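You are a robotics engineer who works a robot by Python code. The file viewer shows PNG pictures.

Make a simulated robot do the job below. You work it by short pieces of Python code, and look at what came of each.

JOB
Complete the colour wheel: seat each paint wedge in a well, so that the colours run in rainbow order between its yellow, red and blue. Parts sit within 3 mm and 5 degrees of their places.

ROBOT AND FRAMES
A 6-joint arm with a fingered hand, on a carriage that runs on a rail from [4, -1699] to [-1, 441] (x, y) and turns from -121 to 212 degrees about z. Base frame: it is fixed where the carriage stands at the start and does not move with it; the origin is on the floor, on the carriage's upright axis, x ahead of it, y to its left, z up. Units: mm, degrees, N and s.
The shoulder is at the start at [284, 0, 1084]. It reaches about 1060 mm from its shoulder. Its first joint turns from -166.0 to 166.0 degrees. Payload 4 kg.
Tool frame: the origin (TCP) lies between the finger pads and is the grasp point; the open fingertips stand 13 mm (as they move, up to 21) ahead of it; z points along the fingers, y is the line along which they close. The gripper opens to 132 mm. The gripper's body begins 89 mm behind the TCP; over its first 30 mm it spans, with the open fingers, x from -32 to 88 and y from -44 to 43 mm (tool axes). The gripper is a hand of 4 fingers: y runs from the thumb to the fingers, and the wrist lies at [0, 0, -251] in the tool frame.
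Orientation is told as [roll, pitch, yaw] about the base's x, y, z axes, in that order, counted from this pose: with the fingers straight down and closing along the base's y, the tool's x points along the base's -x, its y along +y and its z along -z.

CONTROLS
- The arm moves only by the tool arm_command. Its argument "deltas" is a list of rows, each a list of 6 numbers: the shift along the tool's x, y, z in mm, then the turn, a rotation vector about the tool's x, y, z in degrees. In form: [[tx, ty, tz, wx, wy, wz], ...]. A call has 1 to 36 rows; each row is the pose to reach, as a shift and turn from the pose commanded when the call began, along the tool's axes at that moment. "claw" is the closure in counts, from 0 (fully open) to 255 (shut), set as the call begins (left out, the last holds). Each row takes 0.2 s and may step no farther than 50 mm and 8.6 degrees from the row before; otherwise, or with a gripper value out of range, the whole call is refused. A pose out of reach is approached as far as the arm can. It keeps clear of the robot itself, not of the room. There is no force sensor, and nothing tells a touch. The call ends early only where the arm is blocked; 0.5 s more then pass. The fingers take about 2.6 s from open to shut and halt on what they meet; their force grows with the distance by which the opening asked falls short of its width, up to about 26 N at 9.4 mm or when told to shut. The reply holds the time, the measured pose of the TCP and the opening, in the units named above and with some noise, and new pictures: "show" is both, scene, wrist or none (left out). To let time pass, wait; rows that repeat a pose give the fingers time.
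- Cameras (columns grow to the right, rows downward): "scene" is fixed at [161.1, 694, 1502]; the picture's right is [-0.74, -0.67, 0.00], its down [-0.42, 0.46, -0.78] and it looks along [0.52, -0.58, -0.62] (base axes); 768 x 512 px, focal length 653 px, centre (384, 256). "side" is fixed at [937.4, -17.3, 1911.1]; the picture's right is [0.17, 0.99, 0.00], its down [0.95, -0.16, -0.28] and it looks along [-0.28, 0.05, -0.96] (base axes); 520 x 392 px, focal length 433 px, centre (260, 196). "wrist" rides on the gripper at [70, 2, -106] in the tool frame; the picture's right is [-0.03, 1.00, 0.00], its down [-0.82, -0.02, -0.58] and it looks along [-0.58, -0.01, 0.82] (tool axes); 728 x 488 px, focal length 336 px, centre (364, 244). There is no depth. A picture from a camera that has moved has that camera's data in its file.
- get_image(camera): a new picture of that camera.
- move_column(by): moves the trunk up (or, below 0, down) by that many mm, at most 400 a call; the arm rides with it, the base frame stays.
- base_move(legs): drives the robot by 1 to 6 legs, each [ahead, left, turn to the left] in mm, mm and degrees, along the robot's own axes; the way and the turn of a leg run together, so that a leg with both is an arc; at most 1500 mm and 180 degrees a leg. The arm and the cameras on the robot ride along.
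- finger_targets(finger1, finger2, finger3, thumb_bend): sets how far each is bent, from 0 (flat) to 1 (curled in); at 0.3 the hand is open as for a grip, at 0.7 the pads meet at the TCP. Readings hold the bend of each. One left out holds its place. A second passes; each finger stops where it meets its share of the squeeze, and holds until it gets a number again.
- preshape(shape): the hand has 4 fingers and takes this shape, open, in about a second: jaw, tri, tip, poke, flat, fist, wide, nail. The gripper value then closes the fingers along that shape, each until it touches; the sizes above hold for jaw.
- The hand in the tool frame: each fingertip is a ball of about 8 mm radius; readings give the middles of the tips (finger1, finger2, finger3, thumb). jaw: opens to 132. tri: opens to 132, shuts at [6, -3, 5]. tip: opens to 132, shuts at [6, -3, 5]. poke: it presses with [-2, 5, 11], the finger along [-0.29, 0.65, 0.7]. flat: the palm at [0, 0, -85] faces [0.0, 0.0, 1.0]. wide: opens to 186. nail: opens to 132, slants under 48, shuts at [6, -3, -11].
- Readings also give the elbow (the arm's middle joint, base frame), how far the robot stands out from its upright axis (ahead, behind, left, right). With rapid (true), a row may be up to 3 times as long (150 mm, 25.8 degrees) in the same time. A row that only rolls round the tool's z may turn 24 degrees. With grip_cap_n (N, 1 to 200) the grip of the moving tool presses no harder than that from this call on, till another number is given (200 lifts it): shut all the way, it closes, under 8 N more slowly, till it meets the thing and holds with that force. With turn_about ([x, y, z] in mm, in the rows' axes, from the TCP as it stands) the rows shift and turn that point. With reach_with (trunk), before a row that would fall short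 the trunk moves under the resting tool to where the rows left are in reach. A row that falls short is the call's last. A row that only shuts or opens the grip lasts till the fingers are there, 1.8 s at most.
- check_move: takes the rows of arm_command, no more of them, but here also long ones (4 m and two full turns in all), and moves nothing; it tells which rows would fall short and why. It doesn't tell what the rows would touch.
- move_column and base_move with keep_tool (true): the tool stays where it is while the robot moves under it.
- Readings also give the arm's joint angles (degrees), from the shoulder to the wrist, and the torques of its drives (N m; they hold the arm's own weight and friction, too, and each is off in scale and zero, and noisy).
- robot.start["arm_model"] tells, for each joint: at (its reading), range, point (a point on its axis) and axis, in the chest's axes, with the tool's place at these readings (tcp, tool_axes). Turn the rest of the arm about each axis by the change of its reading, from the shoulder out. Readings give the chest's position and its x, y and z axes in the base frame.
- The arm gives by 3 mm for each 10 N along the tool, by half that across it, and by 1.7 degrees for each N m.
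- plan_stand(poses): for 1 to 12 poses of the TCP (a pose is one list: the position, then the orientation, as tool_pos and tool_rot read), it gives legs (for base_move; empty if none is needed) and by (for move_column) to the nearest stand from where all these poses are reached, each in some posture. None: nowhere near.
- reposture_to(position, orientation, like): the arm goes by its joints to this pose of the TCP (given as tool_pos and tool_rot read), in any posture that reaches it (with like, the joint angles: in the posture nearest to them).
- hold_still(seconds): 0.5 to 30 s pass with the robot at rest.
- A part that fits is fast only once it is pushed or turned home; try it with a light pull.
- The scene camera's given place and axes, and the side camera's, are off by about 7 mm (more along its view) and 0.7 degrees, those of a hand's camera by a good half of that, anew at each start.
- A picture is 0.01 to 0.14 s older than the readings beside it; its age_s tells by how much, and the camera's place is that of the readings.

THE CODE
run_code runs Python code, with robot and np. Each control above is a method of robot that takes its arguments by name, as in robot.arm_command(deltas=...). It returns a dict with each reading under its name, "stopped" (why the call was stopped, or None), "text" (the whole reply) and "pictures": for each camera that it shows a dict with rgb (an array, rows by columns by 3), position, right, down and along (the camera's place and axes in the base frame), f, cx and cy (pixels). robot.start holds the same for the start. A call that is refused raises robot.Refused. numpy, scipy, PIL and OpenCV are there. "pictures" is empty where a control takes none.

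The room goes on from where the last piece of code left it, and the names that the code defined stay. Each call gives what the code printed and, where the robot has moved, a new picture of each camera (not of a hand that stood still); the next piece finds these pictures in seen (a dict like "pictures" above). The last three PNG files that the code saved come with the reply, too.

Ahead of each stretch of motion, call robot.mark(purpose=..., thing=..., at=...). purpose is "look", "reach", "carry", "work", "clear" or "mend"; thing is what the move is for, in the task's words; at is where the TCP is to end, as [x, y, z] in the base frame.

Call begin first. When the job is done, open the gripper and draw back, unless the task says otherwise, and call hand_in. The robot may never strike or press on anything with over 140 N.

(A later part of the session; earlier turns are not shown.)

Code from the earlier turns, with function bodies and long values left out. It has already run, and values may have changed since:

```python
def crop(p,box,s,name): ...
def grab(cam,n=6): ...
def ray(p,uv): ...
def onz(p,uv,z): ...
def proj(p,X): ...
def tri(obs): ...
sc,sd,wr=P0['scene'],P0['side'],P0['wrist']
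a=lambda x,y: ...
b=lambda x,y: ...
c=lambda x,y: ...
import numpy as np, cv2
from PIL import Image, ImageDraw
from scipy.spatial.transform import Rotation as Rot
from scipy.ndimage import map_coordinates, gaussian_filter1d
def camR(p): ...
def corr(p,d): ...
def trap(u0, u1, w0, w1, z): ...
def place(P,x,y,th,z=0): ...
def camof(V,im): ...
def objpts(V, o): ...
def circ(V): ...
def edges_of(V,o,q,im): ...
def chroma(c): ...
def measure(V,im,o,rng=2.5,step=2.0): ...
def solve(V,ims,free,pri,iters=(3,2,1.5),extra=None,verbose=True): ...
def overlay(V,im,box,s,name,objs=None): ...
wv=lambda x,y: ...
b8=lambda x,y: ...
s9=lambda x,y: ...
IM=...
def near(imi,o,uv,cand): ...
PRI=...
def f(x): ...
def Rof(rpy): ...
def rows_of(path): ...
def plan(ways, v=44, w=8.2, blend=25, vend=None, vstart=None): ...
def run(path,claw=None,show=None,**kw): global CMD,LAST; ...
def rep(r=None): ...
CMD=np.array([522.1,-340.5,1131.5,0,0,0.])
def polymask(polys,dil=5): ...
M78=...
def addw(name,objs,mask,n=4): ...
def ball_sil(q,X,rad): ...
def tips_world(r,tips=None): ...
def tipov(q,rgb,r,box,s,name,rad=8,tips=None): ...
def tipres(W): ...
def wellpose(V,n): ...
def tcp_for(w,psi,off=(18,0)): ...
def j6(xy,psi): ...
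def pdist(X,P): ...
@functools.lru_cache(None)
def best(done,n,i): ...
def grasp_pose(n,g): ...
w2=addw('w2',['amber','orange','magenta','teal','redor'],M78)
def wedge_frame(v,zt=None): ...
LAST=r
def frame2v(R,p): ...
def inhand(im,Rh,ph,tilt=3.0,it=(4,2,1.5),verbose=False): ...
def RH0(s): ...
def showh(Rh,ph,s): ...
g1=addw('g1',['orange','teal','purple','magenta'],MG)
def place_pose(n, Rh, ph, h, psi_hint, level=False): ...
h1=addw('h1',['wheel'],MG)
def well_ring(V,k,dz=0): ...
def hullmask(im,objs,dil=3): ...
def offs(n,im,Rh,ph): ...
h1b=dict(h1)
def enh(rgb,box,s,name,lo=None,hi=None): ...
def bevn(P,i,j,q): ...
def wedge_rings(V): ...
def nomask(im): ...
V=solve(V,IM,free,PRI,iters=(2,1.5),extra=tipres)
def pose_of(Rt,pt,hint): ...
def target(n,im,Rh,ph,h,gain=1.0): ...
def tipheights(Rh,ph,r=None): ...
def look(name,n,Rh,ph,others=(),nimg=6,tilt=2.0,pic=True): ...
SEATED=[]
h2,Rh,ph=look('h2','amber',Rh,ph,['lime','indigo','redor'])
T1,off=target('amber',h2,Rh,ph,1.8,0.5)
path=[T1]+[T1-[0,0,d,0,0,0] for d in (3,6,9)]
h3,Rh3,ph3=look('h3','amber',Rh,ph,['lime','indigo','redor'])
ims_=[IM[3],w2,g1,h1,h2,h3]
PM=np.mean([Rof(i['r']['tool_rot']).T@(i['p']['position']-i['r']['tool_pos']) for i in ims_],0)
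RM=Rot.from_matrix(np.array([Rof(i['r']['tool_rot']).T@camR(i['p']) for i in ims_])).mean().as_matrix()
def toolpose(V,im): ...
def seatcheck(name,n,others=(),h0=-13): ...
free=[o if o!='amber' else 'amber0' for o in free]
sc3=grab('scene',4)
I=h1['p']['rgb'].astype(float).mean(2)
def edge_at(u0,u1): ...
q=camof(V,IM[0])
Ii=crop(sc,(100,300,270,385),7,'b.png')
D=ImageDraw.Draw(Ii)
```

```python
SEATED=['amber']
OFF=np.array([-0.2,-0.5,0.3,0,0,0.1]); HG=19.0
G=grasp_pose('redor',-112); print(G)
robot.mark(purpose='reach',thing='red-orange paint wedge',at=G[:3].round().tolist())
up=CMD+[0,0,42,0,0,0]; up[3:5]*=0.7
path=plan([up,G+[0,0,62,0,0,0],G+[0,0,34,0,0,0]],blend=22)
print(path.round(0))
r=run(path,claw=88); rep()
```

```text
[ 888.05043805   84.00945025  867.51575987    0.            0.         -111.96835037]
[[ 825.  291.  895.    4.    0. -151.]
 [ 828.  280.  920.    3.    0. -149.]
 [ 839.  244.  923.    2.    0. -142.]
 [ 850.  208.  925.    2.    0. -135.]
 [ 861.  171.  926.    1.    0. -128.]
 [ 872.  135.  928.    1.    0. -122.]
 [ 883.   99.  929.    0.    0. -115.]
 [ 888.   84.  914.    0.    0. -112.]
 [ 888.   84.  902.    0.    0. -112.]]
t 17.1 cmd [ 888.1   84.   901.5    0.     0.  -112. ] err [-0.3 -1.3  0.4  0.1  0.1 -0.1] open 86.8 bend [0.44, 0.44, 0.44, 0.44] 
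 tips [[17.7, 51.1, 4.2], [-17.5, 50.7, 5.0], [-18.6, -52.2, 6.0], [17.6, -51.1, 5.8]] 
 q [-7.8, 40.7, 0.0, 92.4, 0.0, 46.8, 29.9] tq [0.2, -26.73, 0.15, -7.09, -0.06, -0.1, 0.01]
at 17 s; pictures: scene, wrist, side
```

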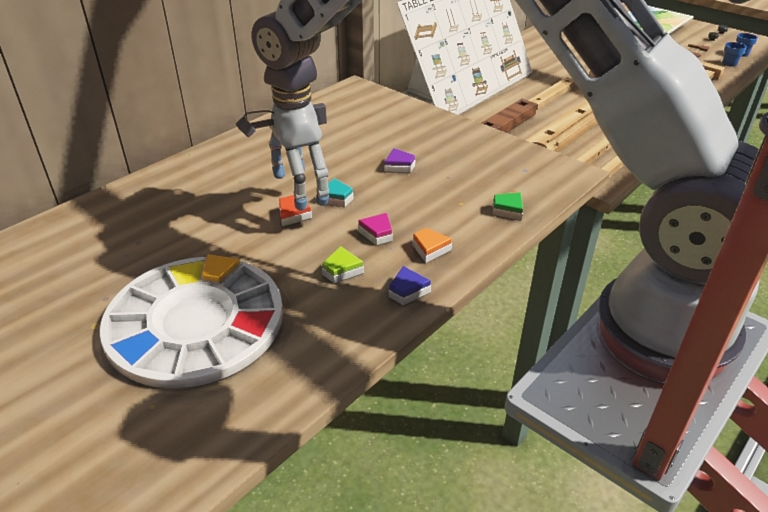

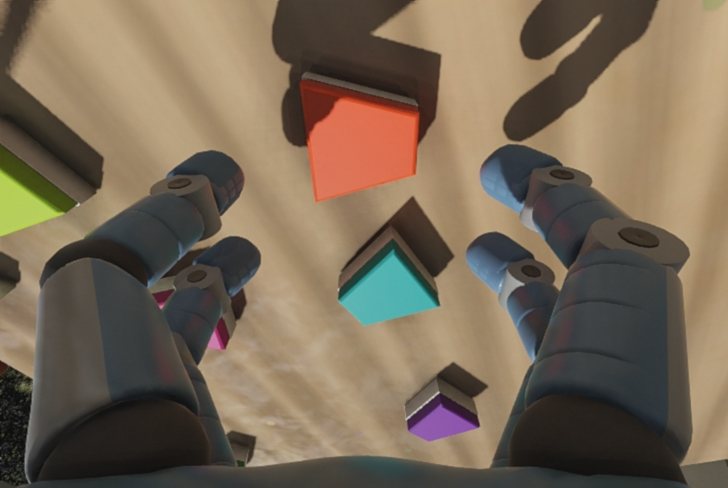

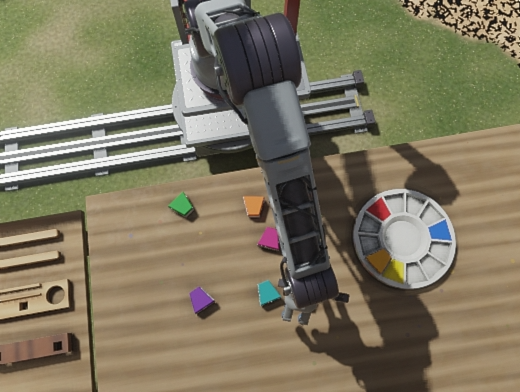

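```python
M87=M78.copy(); M87[:,:364]|=np.roll(M78,-11,1)[:,:364]; M87[:,364:]|=np.roll(M78,11,1)[:,364:]
w3=addw('w3',['redor','teal','purple','lime'],M87); IM.append(w3); free+=['d_w3']
V=solve(V,IM,free,PRI,iters=(3,1.5),extra=tipres,verbose=False); print({k:V[k].round(2) for k in ['zt','wd','wheel','wg','wrist','redor','teal','d_w3']})
def scene_seat(ns,name='b.png'):
    ims=[{'name':'sc','cam':'scene','p':grab('scene',6),'objs':ns,'nobottom':{n:1 for n in ns}}]
    W=dict(V)
    for n in ns:
        wp=wellpose(V,n); W[n]=np.array([wp[0],wp[1],wp[2],V['wheel'][3]-12,0,0.])
    overlay(W,ims[0],(95,245,295,395),5.5,name); return W,ims
W,ims=scene_seat(['amber'])
solve(W,ims,['amber'],{'amber':(W['amber'].copy(),np.array([.3,.3,.5,5,2,2.]))},iters=(2,1.5)); print(W['amber'][3]-V['wheel'][3])
tp=[[18,51,5],[-18,51,5],[-18,-51,5],[18,-51,5]]
def clear_table(n,G,rest):
    T_=(np.array(tp)@Rof(G[3:]).T)[:,:2]+G[:2]
    return {m:round(min(pdist(t,objpts(V,m)[:4]) for t in T_)-10,1) for m in rest if m!=n}
SEQ=[('redor',-1,-112,-31),('lime',-1,-5,89),('magenta',-1,66,-91),('orange',-1,-101,-1),('purple',1,-67,59),('indigo',-1,1,-151),('green',1,-234,-61),('teal',1,-78,-31)]
for i,(n,s,g,pl) in enumerate(SEQ): print(n,{k:v for k,v in clear_table(n,grasp_pose(n,g),[q[0] for q in SEQ[i:]]).items() if v<30})
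Rt,pt=toolpose(V,w3); print(pose_of(Rt,pt,-112)-CMD)
```

```text
{'zt': array([843.25]), 'wd': array([48.68, 20.51, 14.14, 25.09,  0.67,  0.27,  1.76]), 'wheel': array([799.61, 369.2 ,  89.4 , 862.62]), 'wg': array([ 62.05, 111.68,   2.15, 115.  ]), 'wrist': array([-0.25,  3.05, -1.65, -0.13,  0.26, -0.2 ]), 'redor': array([894.55, 100.27, 158.28]), 'teal': array([870.15,  12.84,  12.02]), 'd_w3': array([ 0.11,  0.39, -0.32, -0.08, -0.  , -0.03])}
amber [842.25 293.5  299.38 851.61  -0.4    0.27] +- [0.3  0.29 0.49 0.52 1.13 1.06]
{'sc': (32, 0.12)}
-11.011414111411455
redor {}
lime {'magenta': 28.4}
magenta {'orange': 29.5}
orange {}
purple {}
indigo {}
green {}
teal {}
[-0.49706954 -0.54266195 -0.61907255 -0.01119646  0.11612609 -0.30530273]
at 17 s; pictures: b.png
```

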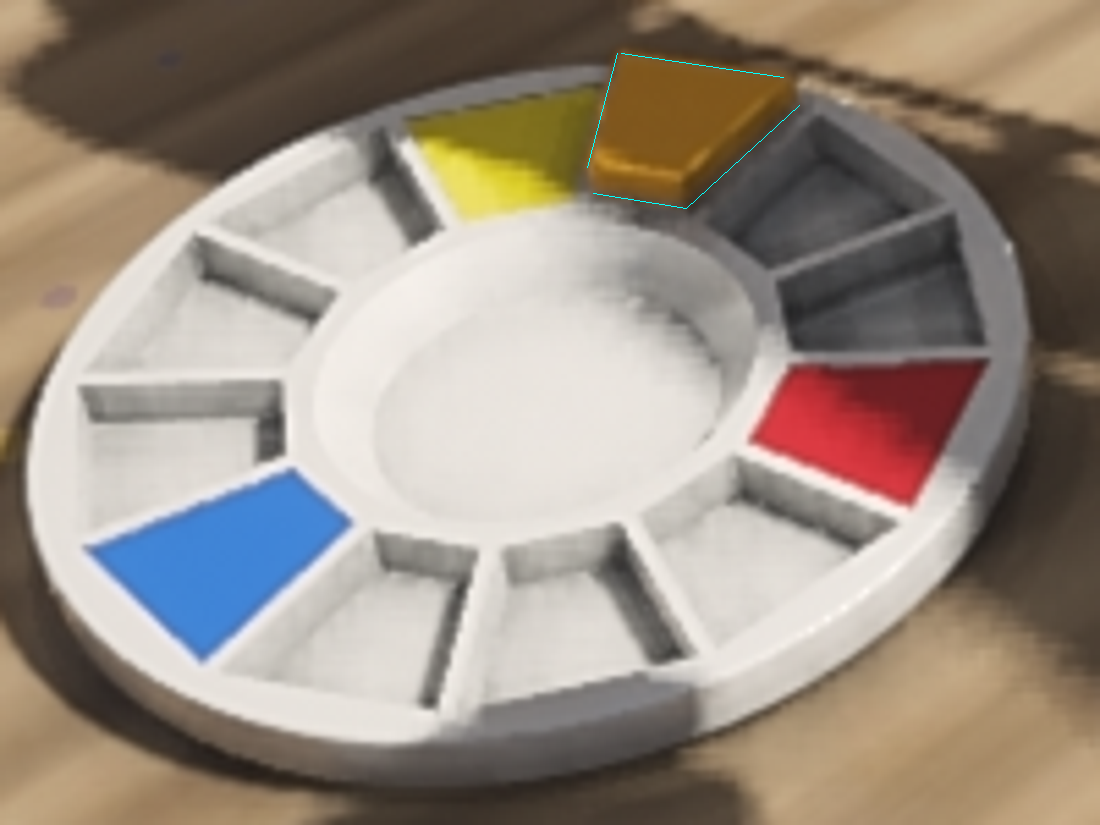

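```python
OFF=np.array([-0.4,-0.6,-0.2,0,0,-0.1]); HG=20.5
G=grasp_pose('redor',-112)
r=run(plan([G],v=22,vstart=0.6,vend=0.4)); rep()
def pinch():
    global LAST
    LAST=robot.finger_targets(finger1=0.63,thumb_bend=0.565); rep()
pinch()
g=addw('g2',['teal','purple','lime'],M87)
Rh,ph=inhand(nomask(g),RH0(-1),np.array([18,0,25.5])); showh(Rh,ph,-1); print(tipheights(Rh,ph))
overlay(V,g,(250,60,480,260),5,'a.png',['held'])
```

```text
t 18.2 cmd [ 888.3   84.1  869.     0.     0.  -111.6] err [-0.6  0.1  0.1  0.3  0.  -0.2] open 86.8 bend [0.44, 0.44, 0.44, 0.44] 
 tips [[17.7, 51.1, 4.2], [-17.5, 50.7, 5.0], [-18.6, -52.2, 6.0], [17.6, -51.1, 5.8]] 
 q [-7.9, 43.5, 0.0, 92.9, 0.0, 43.5, 29.6] tq [0.43, -26.89, 0.23, -6.81, 0.11, -0.1, -0.09]
t 19.4 cmd [ 888.3   84.1  869.     0.     0.  -111.6] err [-0.1  0.1  0.8  0.3  0.1 -0.2] open 44.3 bend [0.59, 0.44, 0.44, 0.55] 
 tips [[16.8, 26.6, 6.9], [-17.5, 50.7, 5.0], [-18.6, -52.2, 6.0], [17.8, -33.5, 5.4]] 
 q [-7.9, 43.4, 0.0, 92.9, 0.1, 43.5, 29.5] tq [-0.29, -26.16, -0.08, -6.69, 0.13, 0.01, -0.15]
in hand: pos [16.52 -3.4  27.17] rot (tool axes) [ 0.39 -1.1  -0.13]
[[-29.9   0.2  20.5]
 [-53.9  34.6  21.9]
 [ 49.   35.4  20.2]
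 [ 30.2  -0.9  21.6]]
at 19 s; pictures: scene, wrist, side, a.png
```

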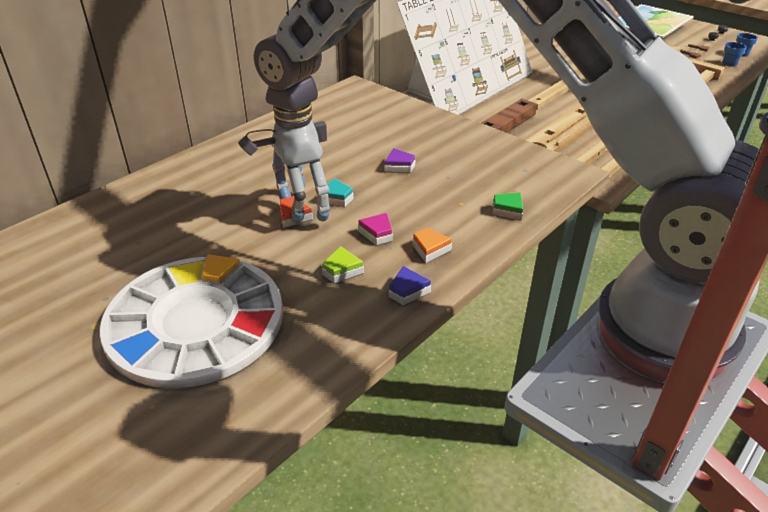

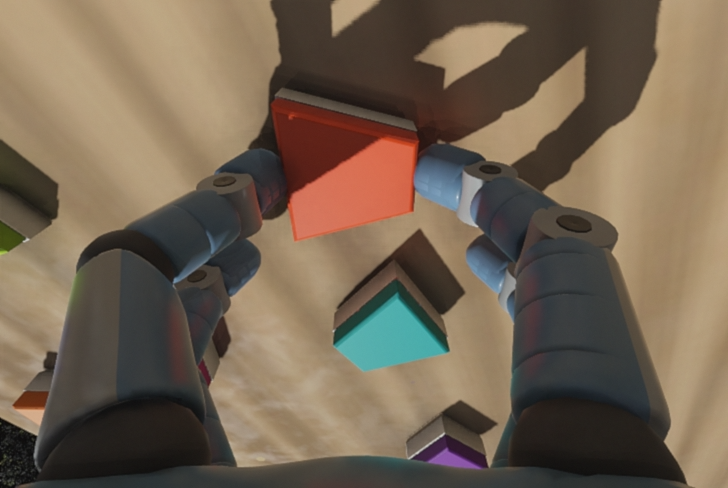

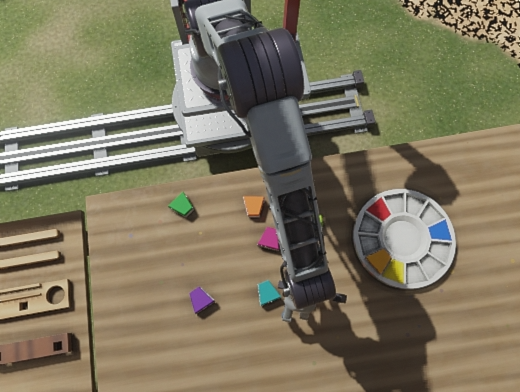

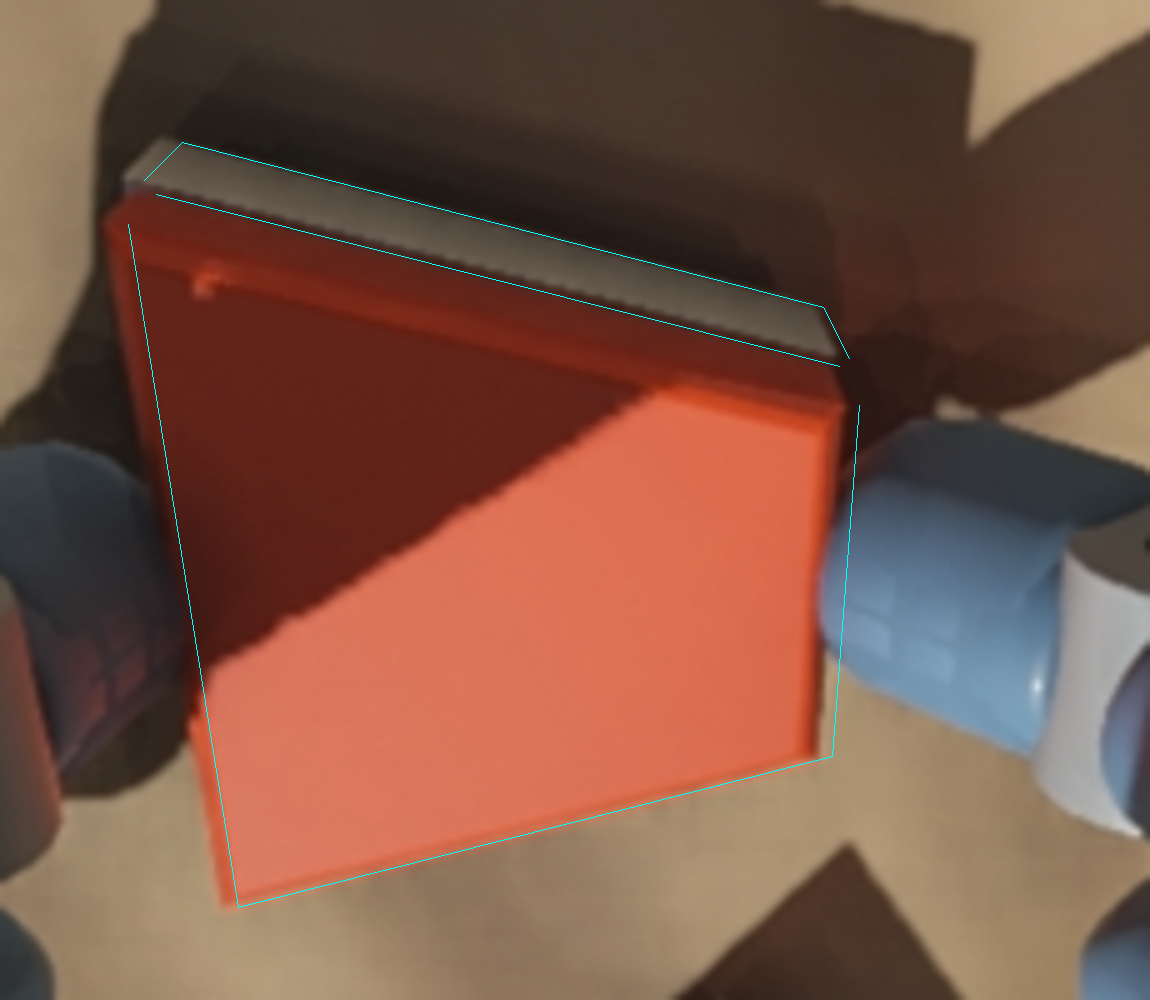

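```python
def inhand_ms(im,s,ph0,Rh0=None,tilt=3.0):
    # several starts along the pinch, keep the one with most well-fitting edge points
    im=nomask(im); bst=None
    for dy in (0,-1.5,1.5,-3,3):
        R_,p_=inhand(im,RH0(s) if Rh0 is None else Rh0,np.array(ph0)+[0,dy,0],tilt=tilt,it=(4,2.5,1.5))
        m=np.array(measure(V,im,'held',2.0)); P=objpts(V,'held'); X=P[m[:,0].astype(int)]*(1-m[:,2:3])+P[m[:,1].astype(int)]*m[:,2:3]
        e=((proj(camof(V,im),X)-m[:,5:7])*m[:,3:5]).sum(1); sc_=(m[:,7]*np.exp(-(e/0.6)**2)).sum()
        if bst is None or sc_>bst[0]: bst=(sc_,R_,p_,V['held'].copy(),len(m))
    V['held']=bst[3]; print('score %.0f of %d'%(bst[0],bst[4])); return bst[1],bst[2]
def ph_guess():
    t=np.array(LAST['fingertips']); return np.array([17.2,(t[0,1]+t[3,1])/2,26.])
Rh,ph=inhand_ms(g,-1,ph_guess()); showh(Rh,ph,-1)
def fmask():
    t=np.array(LAST['fingertips']); m=M87.copy(); 
    for dx in (0.5,1.0):
        l=np.roll(M78,int(dx*(47+t[3,1])*2.75),1); l[:,364:]=0; r_=np.roll(M78,int(dx*(t[0,1]-47)*2.75),1); r_[:,:364]=0
        m|=l|r_
    return m
def look(name,n,s,Rh,ph,others=(),nimg=6,tilt=3.0,ms=True,pic='a.png'):
    im=addw(name,['wheel']+list(others),None,nimg); im.pop('mask')
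    if ms: Rh,ph=inhand_ms(im,s,ph,Rh,tilt)
    else: Rh,ph=inhand(im,Rh,ph,tilt=tilt,it=(3,2,1.5))
    im['mask']=fmask()|hullmask(im,['held']+SEATED)
    solve(V,[im],['d_'+name],PRI,iters=(4,2,1.5),verbose=False)
    print('d',V['d_'+name].round(2),'wheel pts',len(measure(V,im,'wheel',1.5))); showh(Rh,ph,s); offs(n,im,Rh,ph); print('tip heights',tipheights(Rh,ph)[:,2])
    if pic:
        ib=dict(im); ib['p']=dict(im['p']); ib['p']['rgb']=(255*(im['p']['rgb']/255.)**0.7).astype(np.uint8)
        overlay(V,ib,(200,20,520,300),3.6,pic,['held','wheel'])
    return im,Rh,ph
def carry(n,Rh,ph,pl,h=9,label=None):
    T=place_pose(n,Rh,ph,h,pl)-OFF
    robot.mark(purpose='carry',thing=LABEL[n],at=(T[:3]-[0,0,h+10]).round().tolist())
    sg=np.sign(T[5]-CMD[5])
    up=CMD+[0,0,58,0,0,3*sg]
    path=plan([up,T+[0,0,40,0,0,-3*sg],T],blend=28)
    c_=robot.check_move(deltas=rows_of(path[:36]))['text']; assert c_.startswith('every'),c_
    run(path); rep()
LABEL={'lime':'yellow-green','green':'green','teal':'blue-green','indigo':'blue-violet','purple':'violet','magenta':'red-violet','redor':'red-orange','orange':'orange','amber':'yellow-orange'}
LABEL={k:v+' paint wedge' for k,v in LABEL.items()}
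carry('redor',Rh,ph,-31)
p0=ph_guess(); p0[0]=ph[0]; p0[2]=ph[2]-1
h,Rh,ph=look('r1','redor',-1,Rh,p0)
```

```text
score 46 of 72
in hand: pos [16.99 -4.17 25.92] rot (tool axes) [-1.25 -1.64 -0.6 ]
t 22.4 cmd [772.5 289.8 897.7   0.    0.  -31.1] err [-0.8 -0.8  0.5  0.  -0.2 -0.2] open 32.2 bend [0.65, 0.44, 0.44, 0.56] 
 tips [[17.8, 15.9, 5.3], [-17.5, 50.7, 5.0], [-18.6, -52.2, 6.0], [18.1, -30.8, 5.6]] 
 q [-30.7, 36.6, 0.0, 101.0, -0.3, 42.4, -27.8] tq [0.19, -24.2, 0.06, -6.29, 0.15, -0.05, -0.01]
score 12 of 20
d [ 0.36 -1.    0.31  0.12  0.04  0.  ] wheel pts 98
in hand: pos [19.27 -7.09 25.66] rot (tool axes) [-1.46 -1.61 -1.04]
off radial 2.41 tangential -3.51 yaw 0.30 height 9.58 tilt [1.73 1.23]
tip heights [19.7 18.1 19.8 20.6]
at 22 s; pictures: scene, wrist, side, a.png
```

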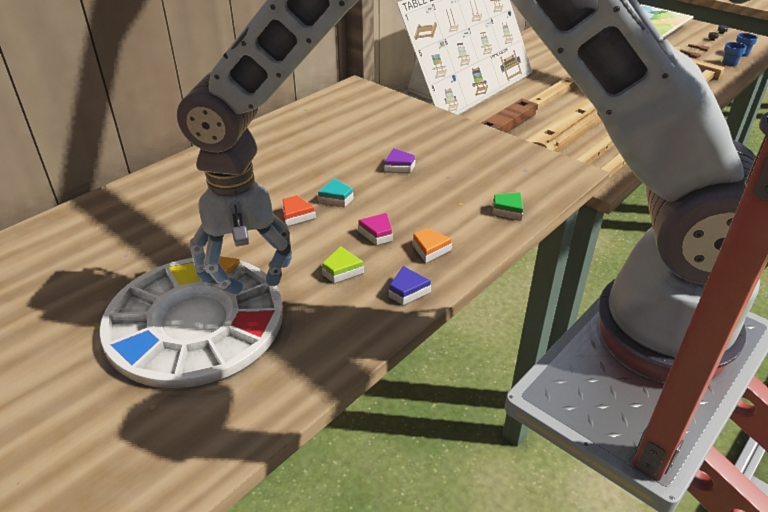

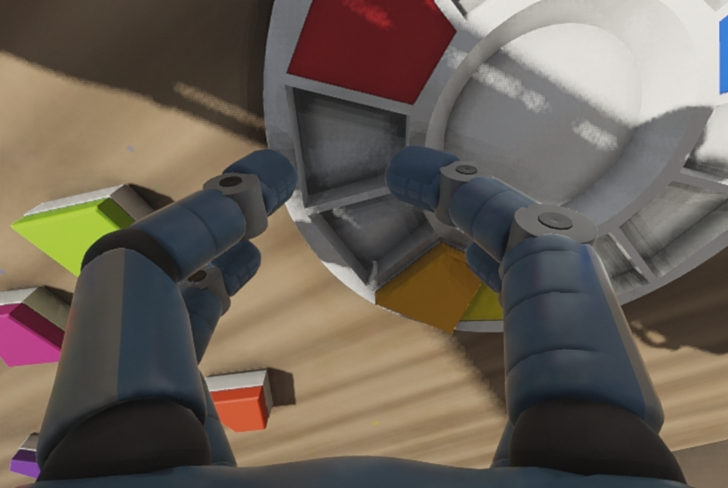

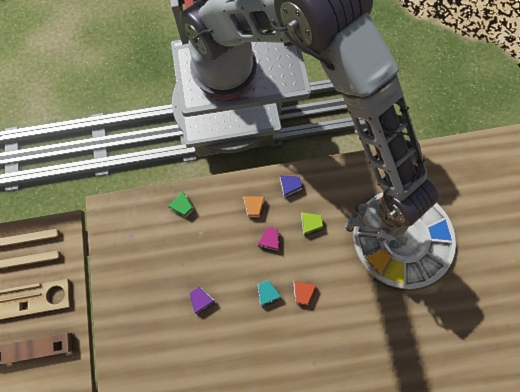

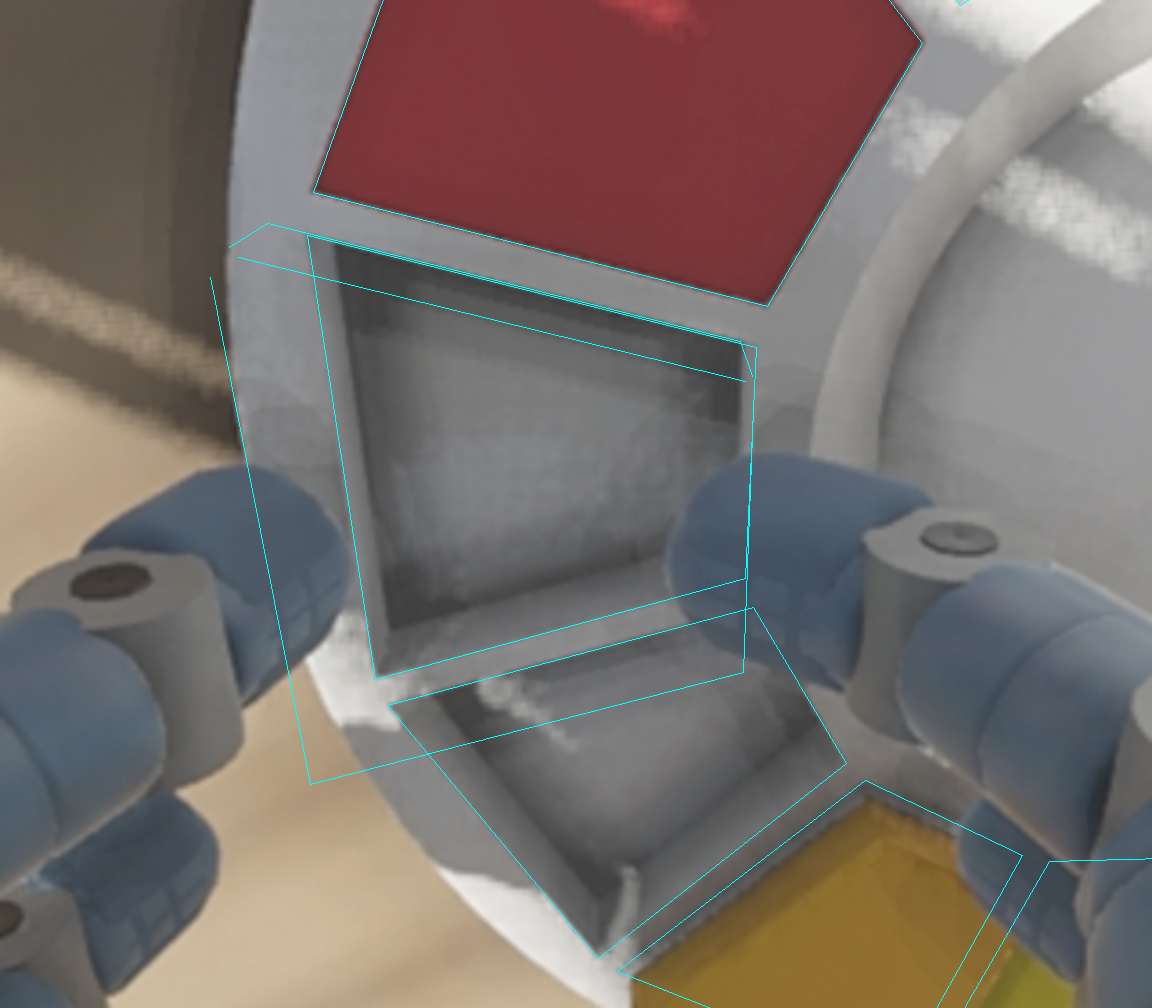

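```python
V['redor0']=V['redor'].copy()
for im in IM: im['objs']=[o if o!='redor' else 'redor0' for o in im['objs']]
free=[o if o!='redor' else 'redor0' for o in free]
sc4,sd4=grab('scene',6),grab('side',6)
V['amber'][3]=V['wheel'][3]-11.2; V['amber'][4:]=0
h['mask']=fmask()|hullmask(h,SEATED); h['objs']=['wheel','lime','magenta']
IM.append(h); free+=['d_r1']
V=solve(V,IM,free,PRI,iters=(2,1.5),extra=tipres,verbose=False); print({k:V[k].round(2) for k in ['zt','wd','wheel','wg','fx','wrist','d_r1']})
ims=[{'name':'sc','cam':'scene','p':sc4,'objs':['redor']},{'name':'sd','cam':'side','p':sd4,'objs':['redor']},dict(h,objs=['redor'])]
V['redor']=V['redor0']+[-6,-2,0]
bst=None
for dth in (-10,-5,0,5,10):
    V['redor']=V['redor0']+[-6,-2,dth]; solve(V,ims[:2],['redor'],{},iters=(5,3,2),verbose=False); print(V['redor'].round(1))
solve(V,ims,['redor'],{},iters=(3,2,1.5))
overlay(V,ims[0],(260,170,360,240),9,'a.png'); overlay(V,ims[1],(280,270,330,320),14,'b.png'); overlay(V,ims[2],(180,340,320,450),7,'c.png')
```

```text
{'zt': array([843.63]), 'wd': array([48.64, 20.5 , 14.07, 25.01,  0.67,  0.27,  1.77]), 'wheel': array([799.88, 368.84,  89.38, 863.04]), 'wg': array([ 61.97, 111.65,   2.11, 115.  ]), 'fx': array([ 0.13, -0.07]), 'wrist': array([-0.11,  3.09, -1.63, -0.12,  0.24, -0.18]), 'd_r1': array([ 0.26, -0.53,  0.3 ,  0.07,  0.02, -0.01])}
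[889.2  96.6 158.7]
[889.2  96.6 158.7]
[889.2  96.6 158.7]
[889.2  96.6 158.7]
[889.2  96.6 158.7]
redor [889.07  96.33 158.86] +- [0.4  0.36 1.19]
{'sc': (38, 0.31), 'sd': (25, 0.25), 'r1': (15, 0.2)}
at 22 s; pictures: a.png, b.png, c.png
```

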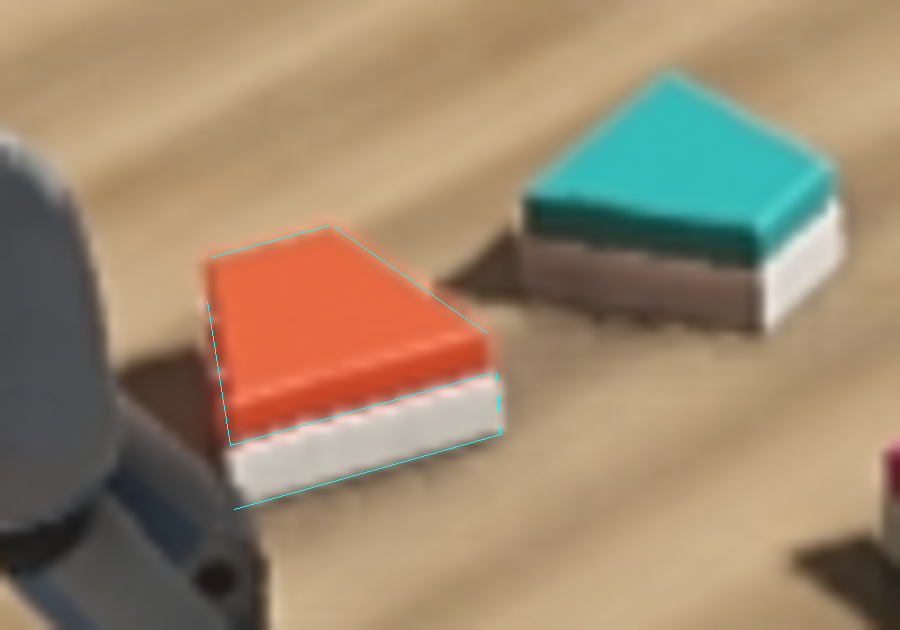

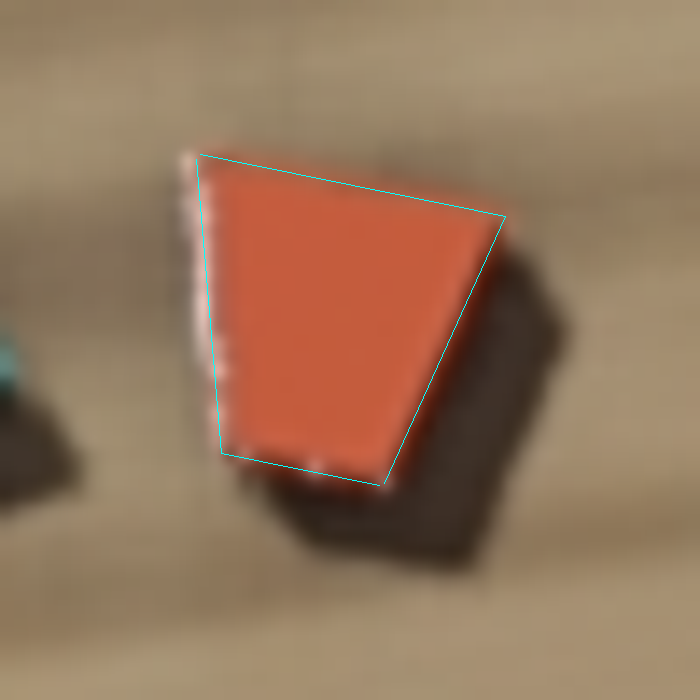

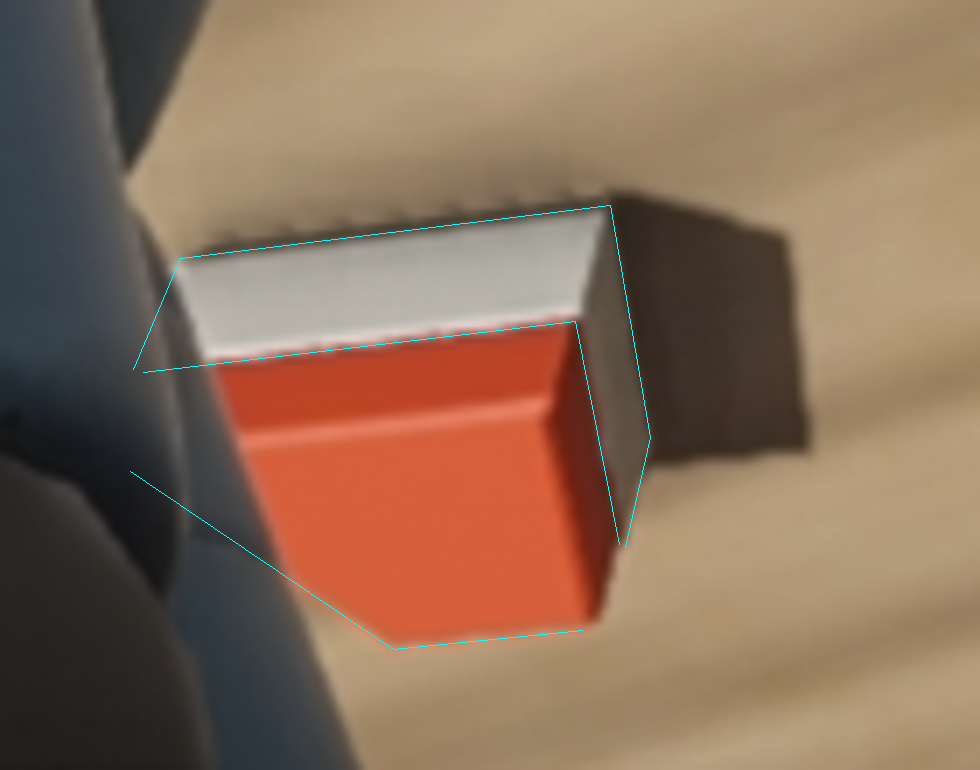

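```python
HG=17.3
def release():
    global LAST
    LAST=robot.finger_targets(finger1=0.44,thumb_bend=0.44); rep()
def pinch():
    global LAST
    LAST=robot.finger_targets(finger1=0.578,thumb_bend=0.578); rep()
def reach(n,g,purpose='reach',lift=42):
    G=grasp_pose(n,g)
    robot.mark(purpose=purpose,thing=LABEL[n],at=G[:3].round().tolist())
    sg=np.sign(G[5]-CMD[5])
    up=CMD+[0,0,lift,0,0,0]; up[3:5]*=0.7; up[2]=max(up[2],922)
    path=plan([up,G+[0,0,60,0,0,0],G],blend=24,vend=0.26)
    c_=robot.check_move(deltas=rows_of(path[:36]))['text']; assert c_.startswith('every'),c_
    run(path); rep()
robot.mark(purpose='mend',thing=LABEL['redor'],at=grasp_pose('redor',-112)[:3].round().tolist())
release()
reach('redor',-112,'mend',lift=25)
def precheck(name,n,s,others=()):
    im=addw(name,[n]+list(others),M87)
    solve(V,[im],['d_'+name,n],{**PRI,n:(V[n].copy(),np.array([.6,.6,1]))},iters=(4,2,1.5),verbose=False)
    Rt,pt=toolpose(V,im); Rw,pw=wedge_frame(V[n],V['zt'][0]); Rh,ph=Rt.T@Rw,Rt.T@(pw-pt); showh(Rh,ph,s); print('off',(pose_of(Rt,pt,CMD[5])-CMD).round(2)); return im,Rh,ph
w4,Rh,ph=precheck('w4','redor',-1,['teal','purple'])
```

```text
t 23.5 cmd [772.5 289.8 897.7   0.    0.  -31.1] err [-0.7 -1.   0.6  0.  -0.1 -0.3] open 84.4 bend [0.45, 0.44, 0.44, 0.45] 
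 tips [[18.2, 48.9, 5.3], [-17.5, 50.7, 5.0], [-18.6, -52.2, 6.0], [17.9, -51.3, 4.8]] 
 q [-30.7, 36.6, 0.0, 101.1, -0.3, 42.3, -27.7] tq [0.15, -24.11, -0.02, -7.11, 0.12, -0.02, -0.08]
t 26.9 cmd [ 883.    80.1  866.1    0.     0.  -111. ] err [-0.2 -1.6  0.3  0.   0.2  0.1] open 85.9 bend [0.44, 0.44, 0.44, 0.45] 
 tips [[17.6, 50.4, 4.9], [-17.5, 50.7, 5.0], [-18.6, -52.2, 6.0], [17.9, -51.3, 4.8]] 
 q [-7.4, 43.1, 0.0, 94.1, 0.2, 42.7, 28.1] tq [0.18, -26.66, -0.1, -6.94, 0.11, -0.02, -0.1]
in hand: pos [18.45 -0.23 23.08] rot (tool axes) [-0.12 -0.09  0.02]
off [-0.37 -1.04  0.55 -0.12  0.09  0.11]
at 27 s; pictures: scene, wrist, side
```

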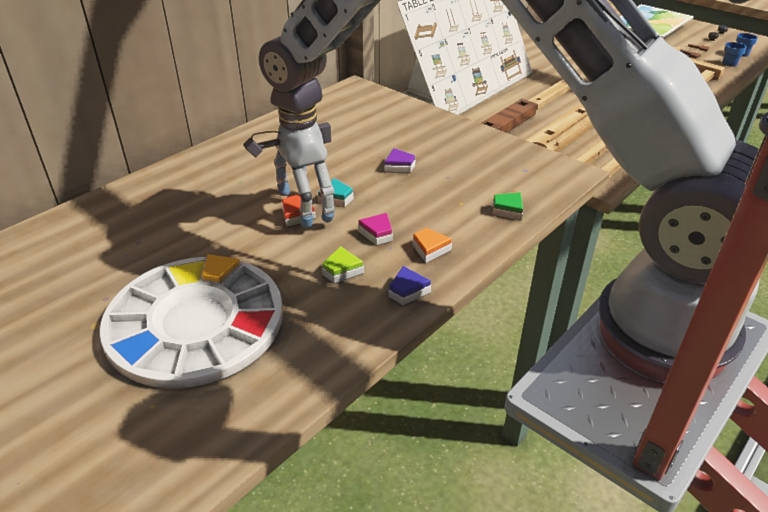

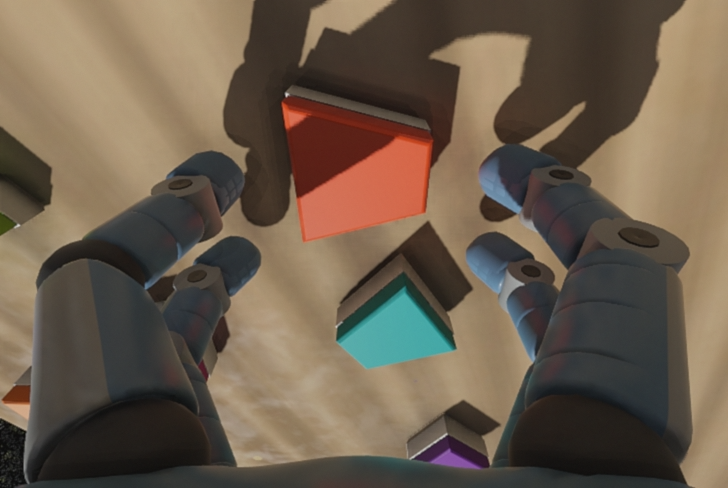

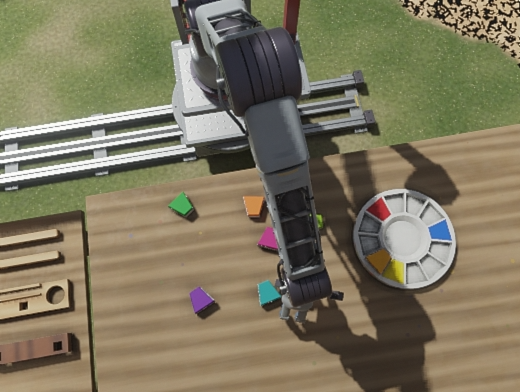

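```python
pinch()
g=addw('g3',[],M87)
Rh,ph=inhand_ms(g,-1,[ph[0],ph_guess()[1],ph[2]+1]); showh(Rh,ph,-1); print(tipheights(Rh,ph))
overlay(V,g,(250,60,480,260),5,'a.png',['held'])
def tips_now():
    t=robot.check_move(deltas=[[0,0,0,0,0,0]])['text']; import json
    X=np.array(json.loads(t.split('frame): ')[1].split('\n')[0])); return ((X-CMD[:3])@Rof(CMD[3:])).round(1)
print(tips_now())
```

```text
t 28.2 cmd [ 883.    80.1  866.1    0.     0.  -111. ] err [-0.5 -1.2  0.7  0.   0.2  0.1] open 44.6 bend [0.57, 0.44, 0.44, 0.56] 
 tips [[18.3, 30.1, 4.7], [-17.5, 50.7, 5.0], [-18.6, -52.2, 6.0], [18.1, -30.2, 5.8]] 
 q [-7.5, 43.0, 0.0, 94.2, 0.2, 42.7, 28.1] tq [0.27, -26.65, 0.35, -6.79, 0.1, 0.02, -0.06]
score 47 of 76
in hand: pos [18.02  0.08 23.26] rot (tool axes) [-1.48 -1.5  -0.24]
[[-30.5   0.3  17.8]
 [-50.9  36.2  16. ]
 [ 52.   36.9  17.6]
 [ 29.8   0.3  18.2]]
[[ 18.   30.6   5.1]
 [-18.1  50.9   5.1]
 [-18.  -52.    5.1]
 [ 17.5 -29.2   5.1]]
at 28 s; pictures: scene, wrist, side, a.png
```

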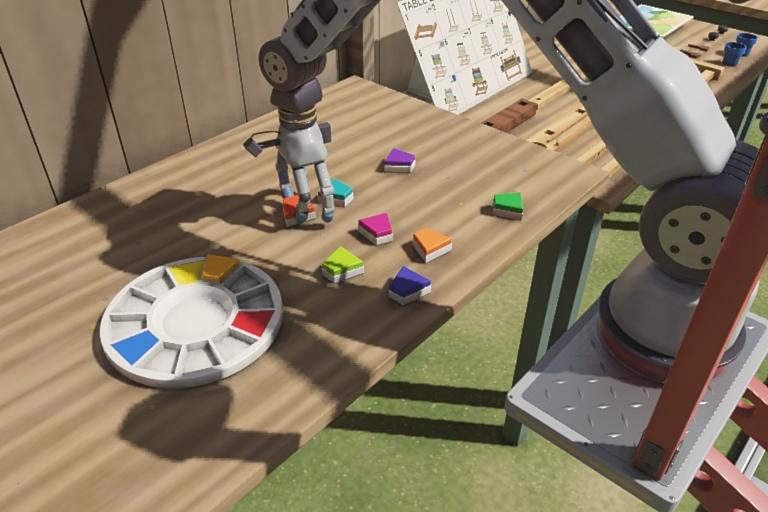

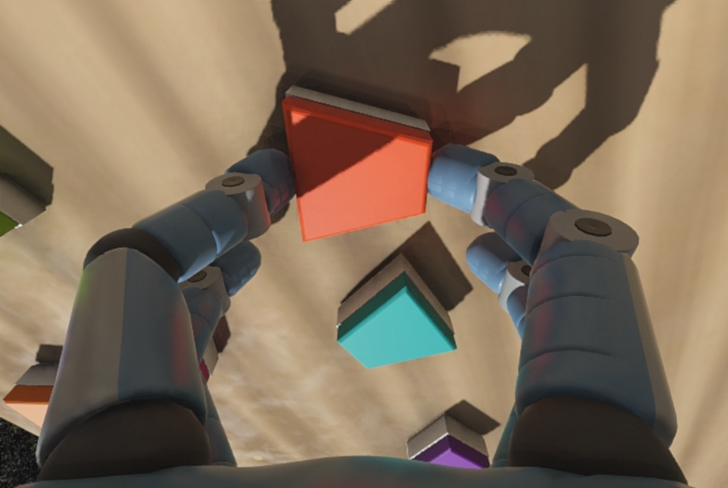

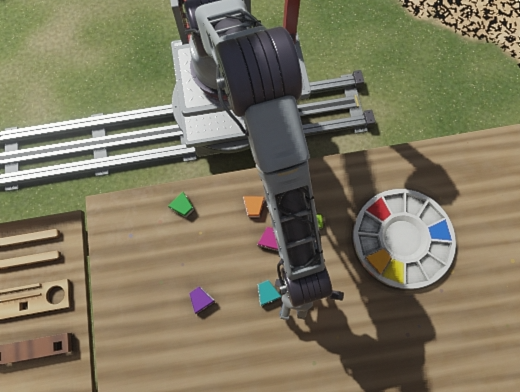

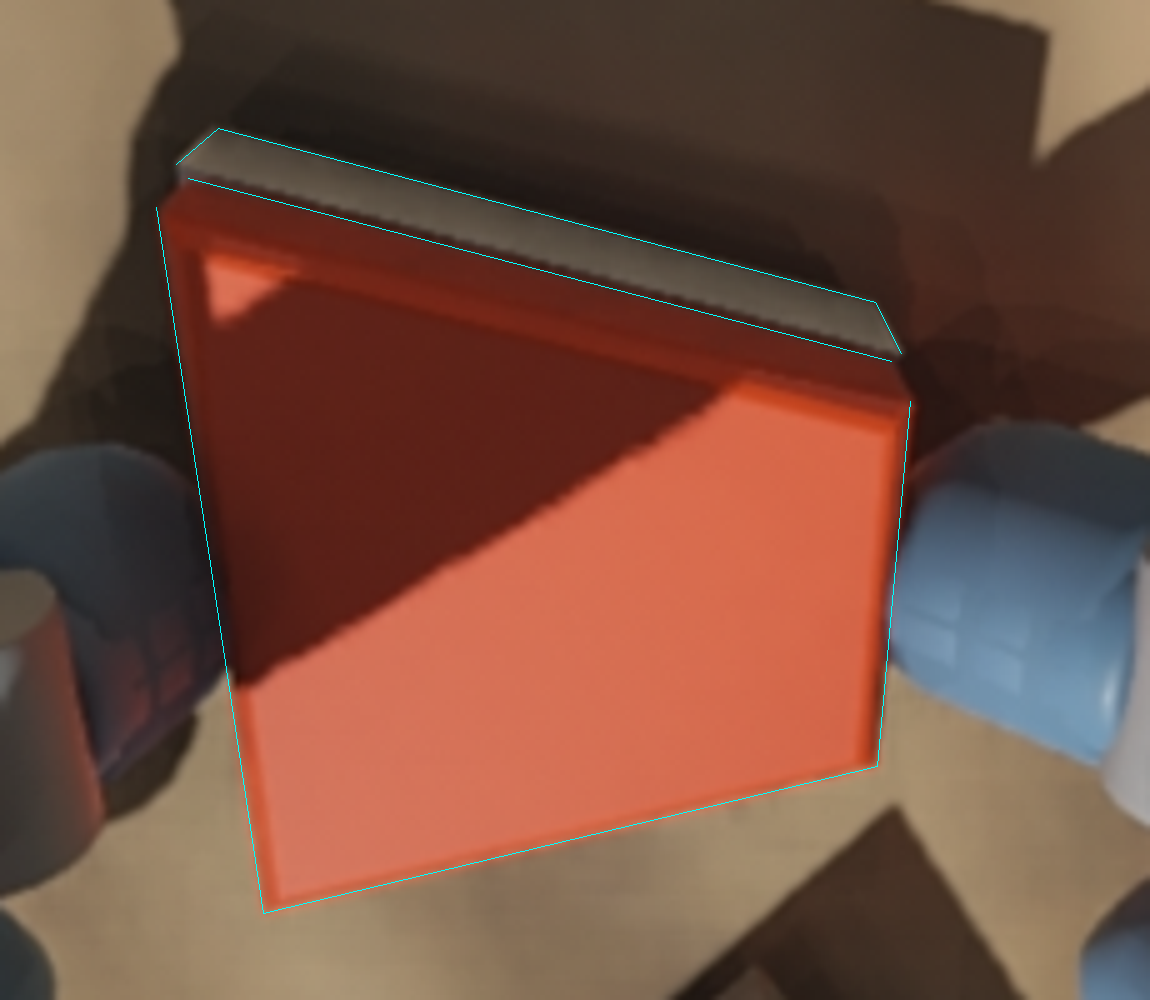

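```python
def tiltof(Rh,s): return np.degrees(Rot.from_matrix(Rh@RH0(s).T).as_rotvec())
def fixtilt(im,s,Rh,ph,bias):
    rv=tiltof(Rh,s); rv[:2]-=bias
    R_=Rot.from_rotvec(np.radians(rv)).as_matrix()@RH0(s)
    return inhand(nomask(im),R_,ph,tilt=0.08,it=(2.5,1.5))
def look(name,n,s,Rh,ph,bias,others=(),nimg=6,ms=True,pic='a.png'):
    im=addw(name,['wheel']+list(others),None,nimg); im.pop('mask')
    R1=Rot.from_rotvec(np.radians([*bias,0])).as_matrix()@Rh
    if ms: R1,p1=inhand_ms(im,s,ph,R1)
    else: R1,p1=inhand(im,R1,ph,it=(3,2,1.5))
    print('raw tilt',tiltof(R1,s).round(2))
    Rh,ph=fixtilt(im,s,R1,p1,bias)
    im['mask']=fmask()|hullmask(im,['held']+SEATED)
    solve(V,[im],['d_'+name],PRI,iters=(4,2,1.5),verbose=False)
    print('d',V['d_'+name].round(2),'wheel pts',len(measure(V,im,'wheel',1.5))); showh(Rh,ph,s); offs(n,im,Rh,ph); print('tip heights',tipheights(Rh,ph)[:,2])
    if pic:
        ib=dict(im); ib['p']=dict(im['p']); ib['p']['rgb']=(255*(im['p']['rgb']/255.)**0.7).astype(np.uint8)
        overlay(V,ib,(200,20,520,300),3.6,pic,['held','wheel'])
    return im,Rh,ph
bias=tiltof(Rh,-1)[:2]; Rh,ph=fixtilt(g,-1,Rh,ph,bias); showh(Rh,ph,-1)
OFF=np.array([-0.5,-0.8,0.3,0,0,-0.1])
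carry('redor',Rh,ph,-31,h=7)
h,Rh,ph=look('r2','redor',-1,Rh,ph,bias)
```

```text
in hand: pos [18.23 -0.37 23.38] rot (tool axes) [-0.   -0.01  0.12]
t 31.2 cmd [772.1 286.  893.1   0.    0.  -30.4] err [ 0.  -0.2  0.5  0.   0.2  0. ] open 44.6 bend [0.57, 0.44, 0.44, 0.57] 
 tips [[18.3, 30.1, 4.7], [-17.5, 50.7, 5.0], [-18.6, -52.2, 6.0], [18.1, -30.2, 5.8]] 
 q [-30.3, 37.0, 0.0, 101.4, 0.3, 41.8, -29.4] tq [-0.08, -25.26, -0.3, -6.58, 0.19, -0.14, -0.03]
score 51 of 70
raw tilt [-1.37 -1.31 -0.1 ]
d [-0.12 -0.29  0.5   0.01  0.01 -0.04] wheel pts 70
in hand: pos [18.5  -0.04 23.42] rot (tool axes) [0.1  0.18 0.19]
off radial -1.77 tangential -0.77 yaw -0.17 height 7.00 tilt [-0.43 -0.28]
tip heights [18.8 18.6 17.4 17.6]
at 31 s; pictures: scene, wrist, side, a.png
```

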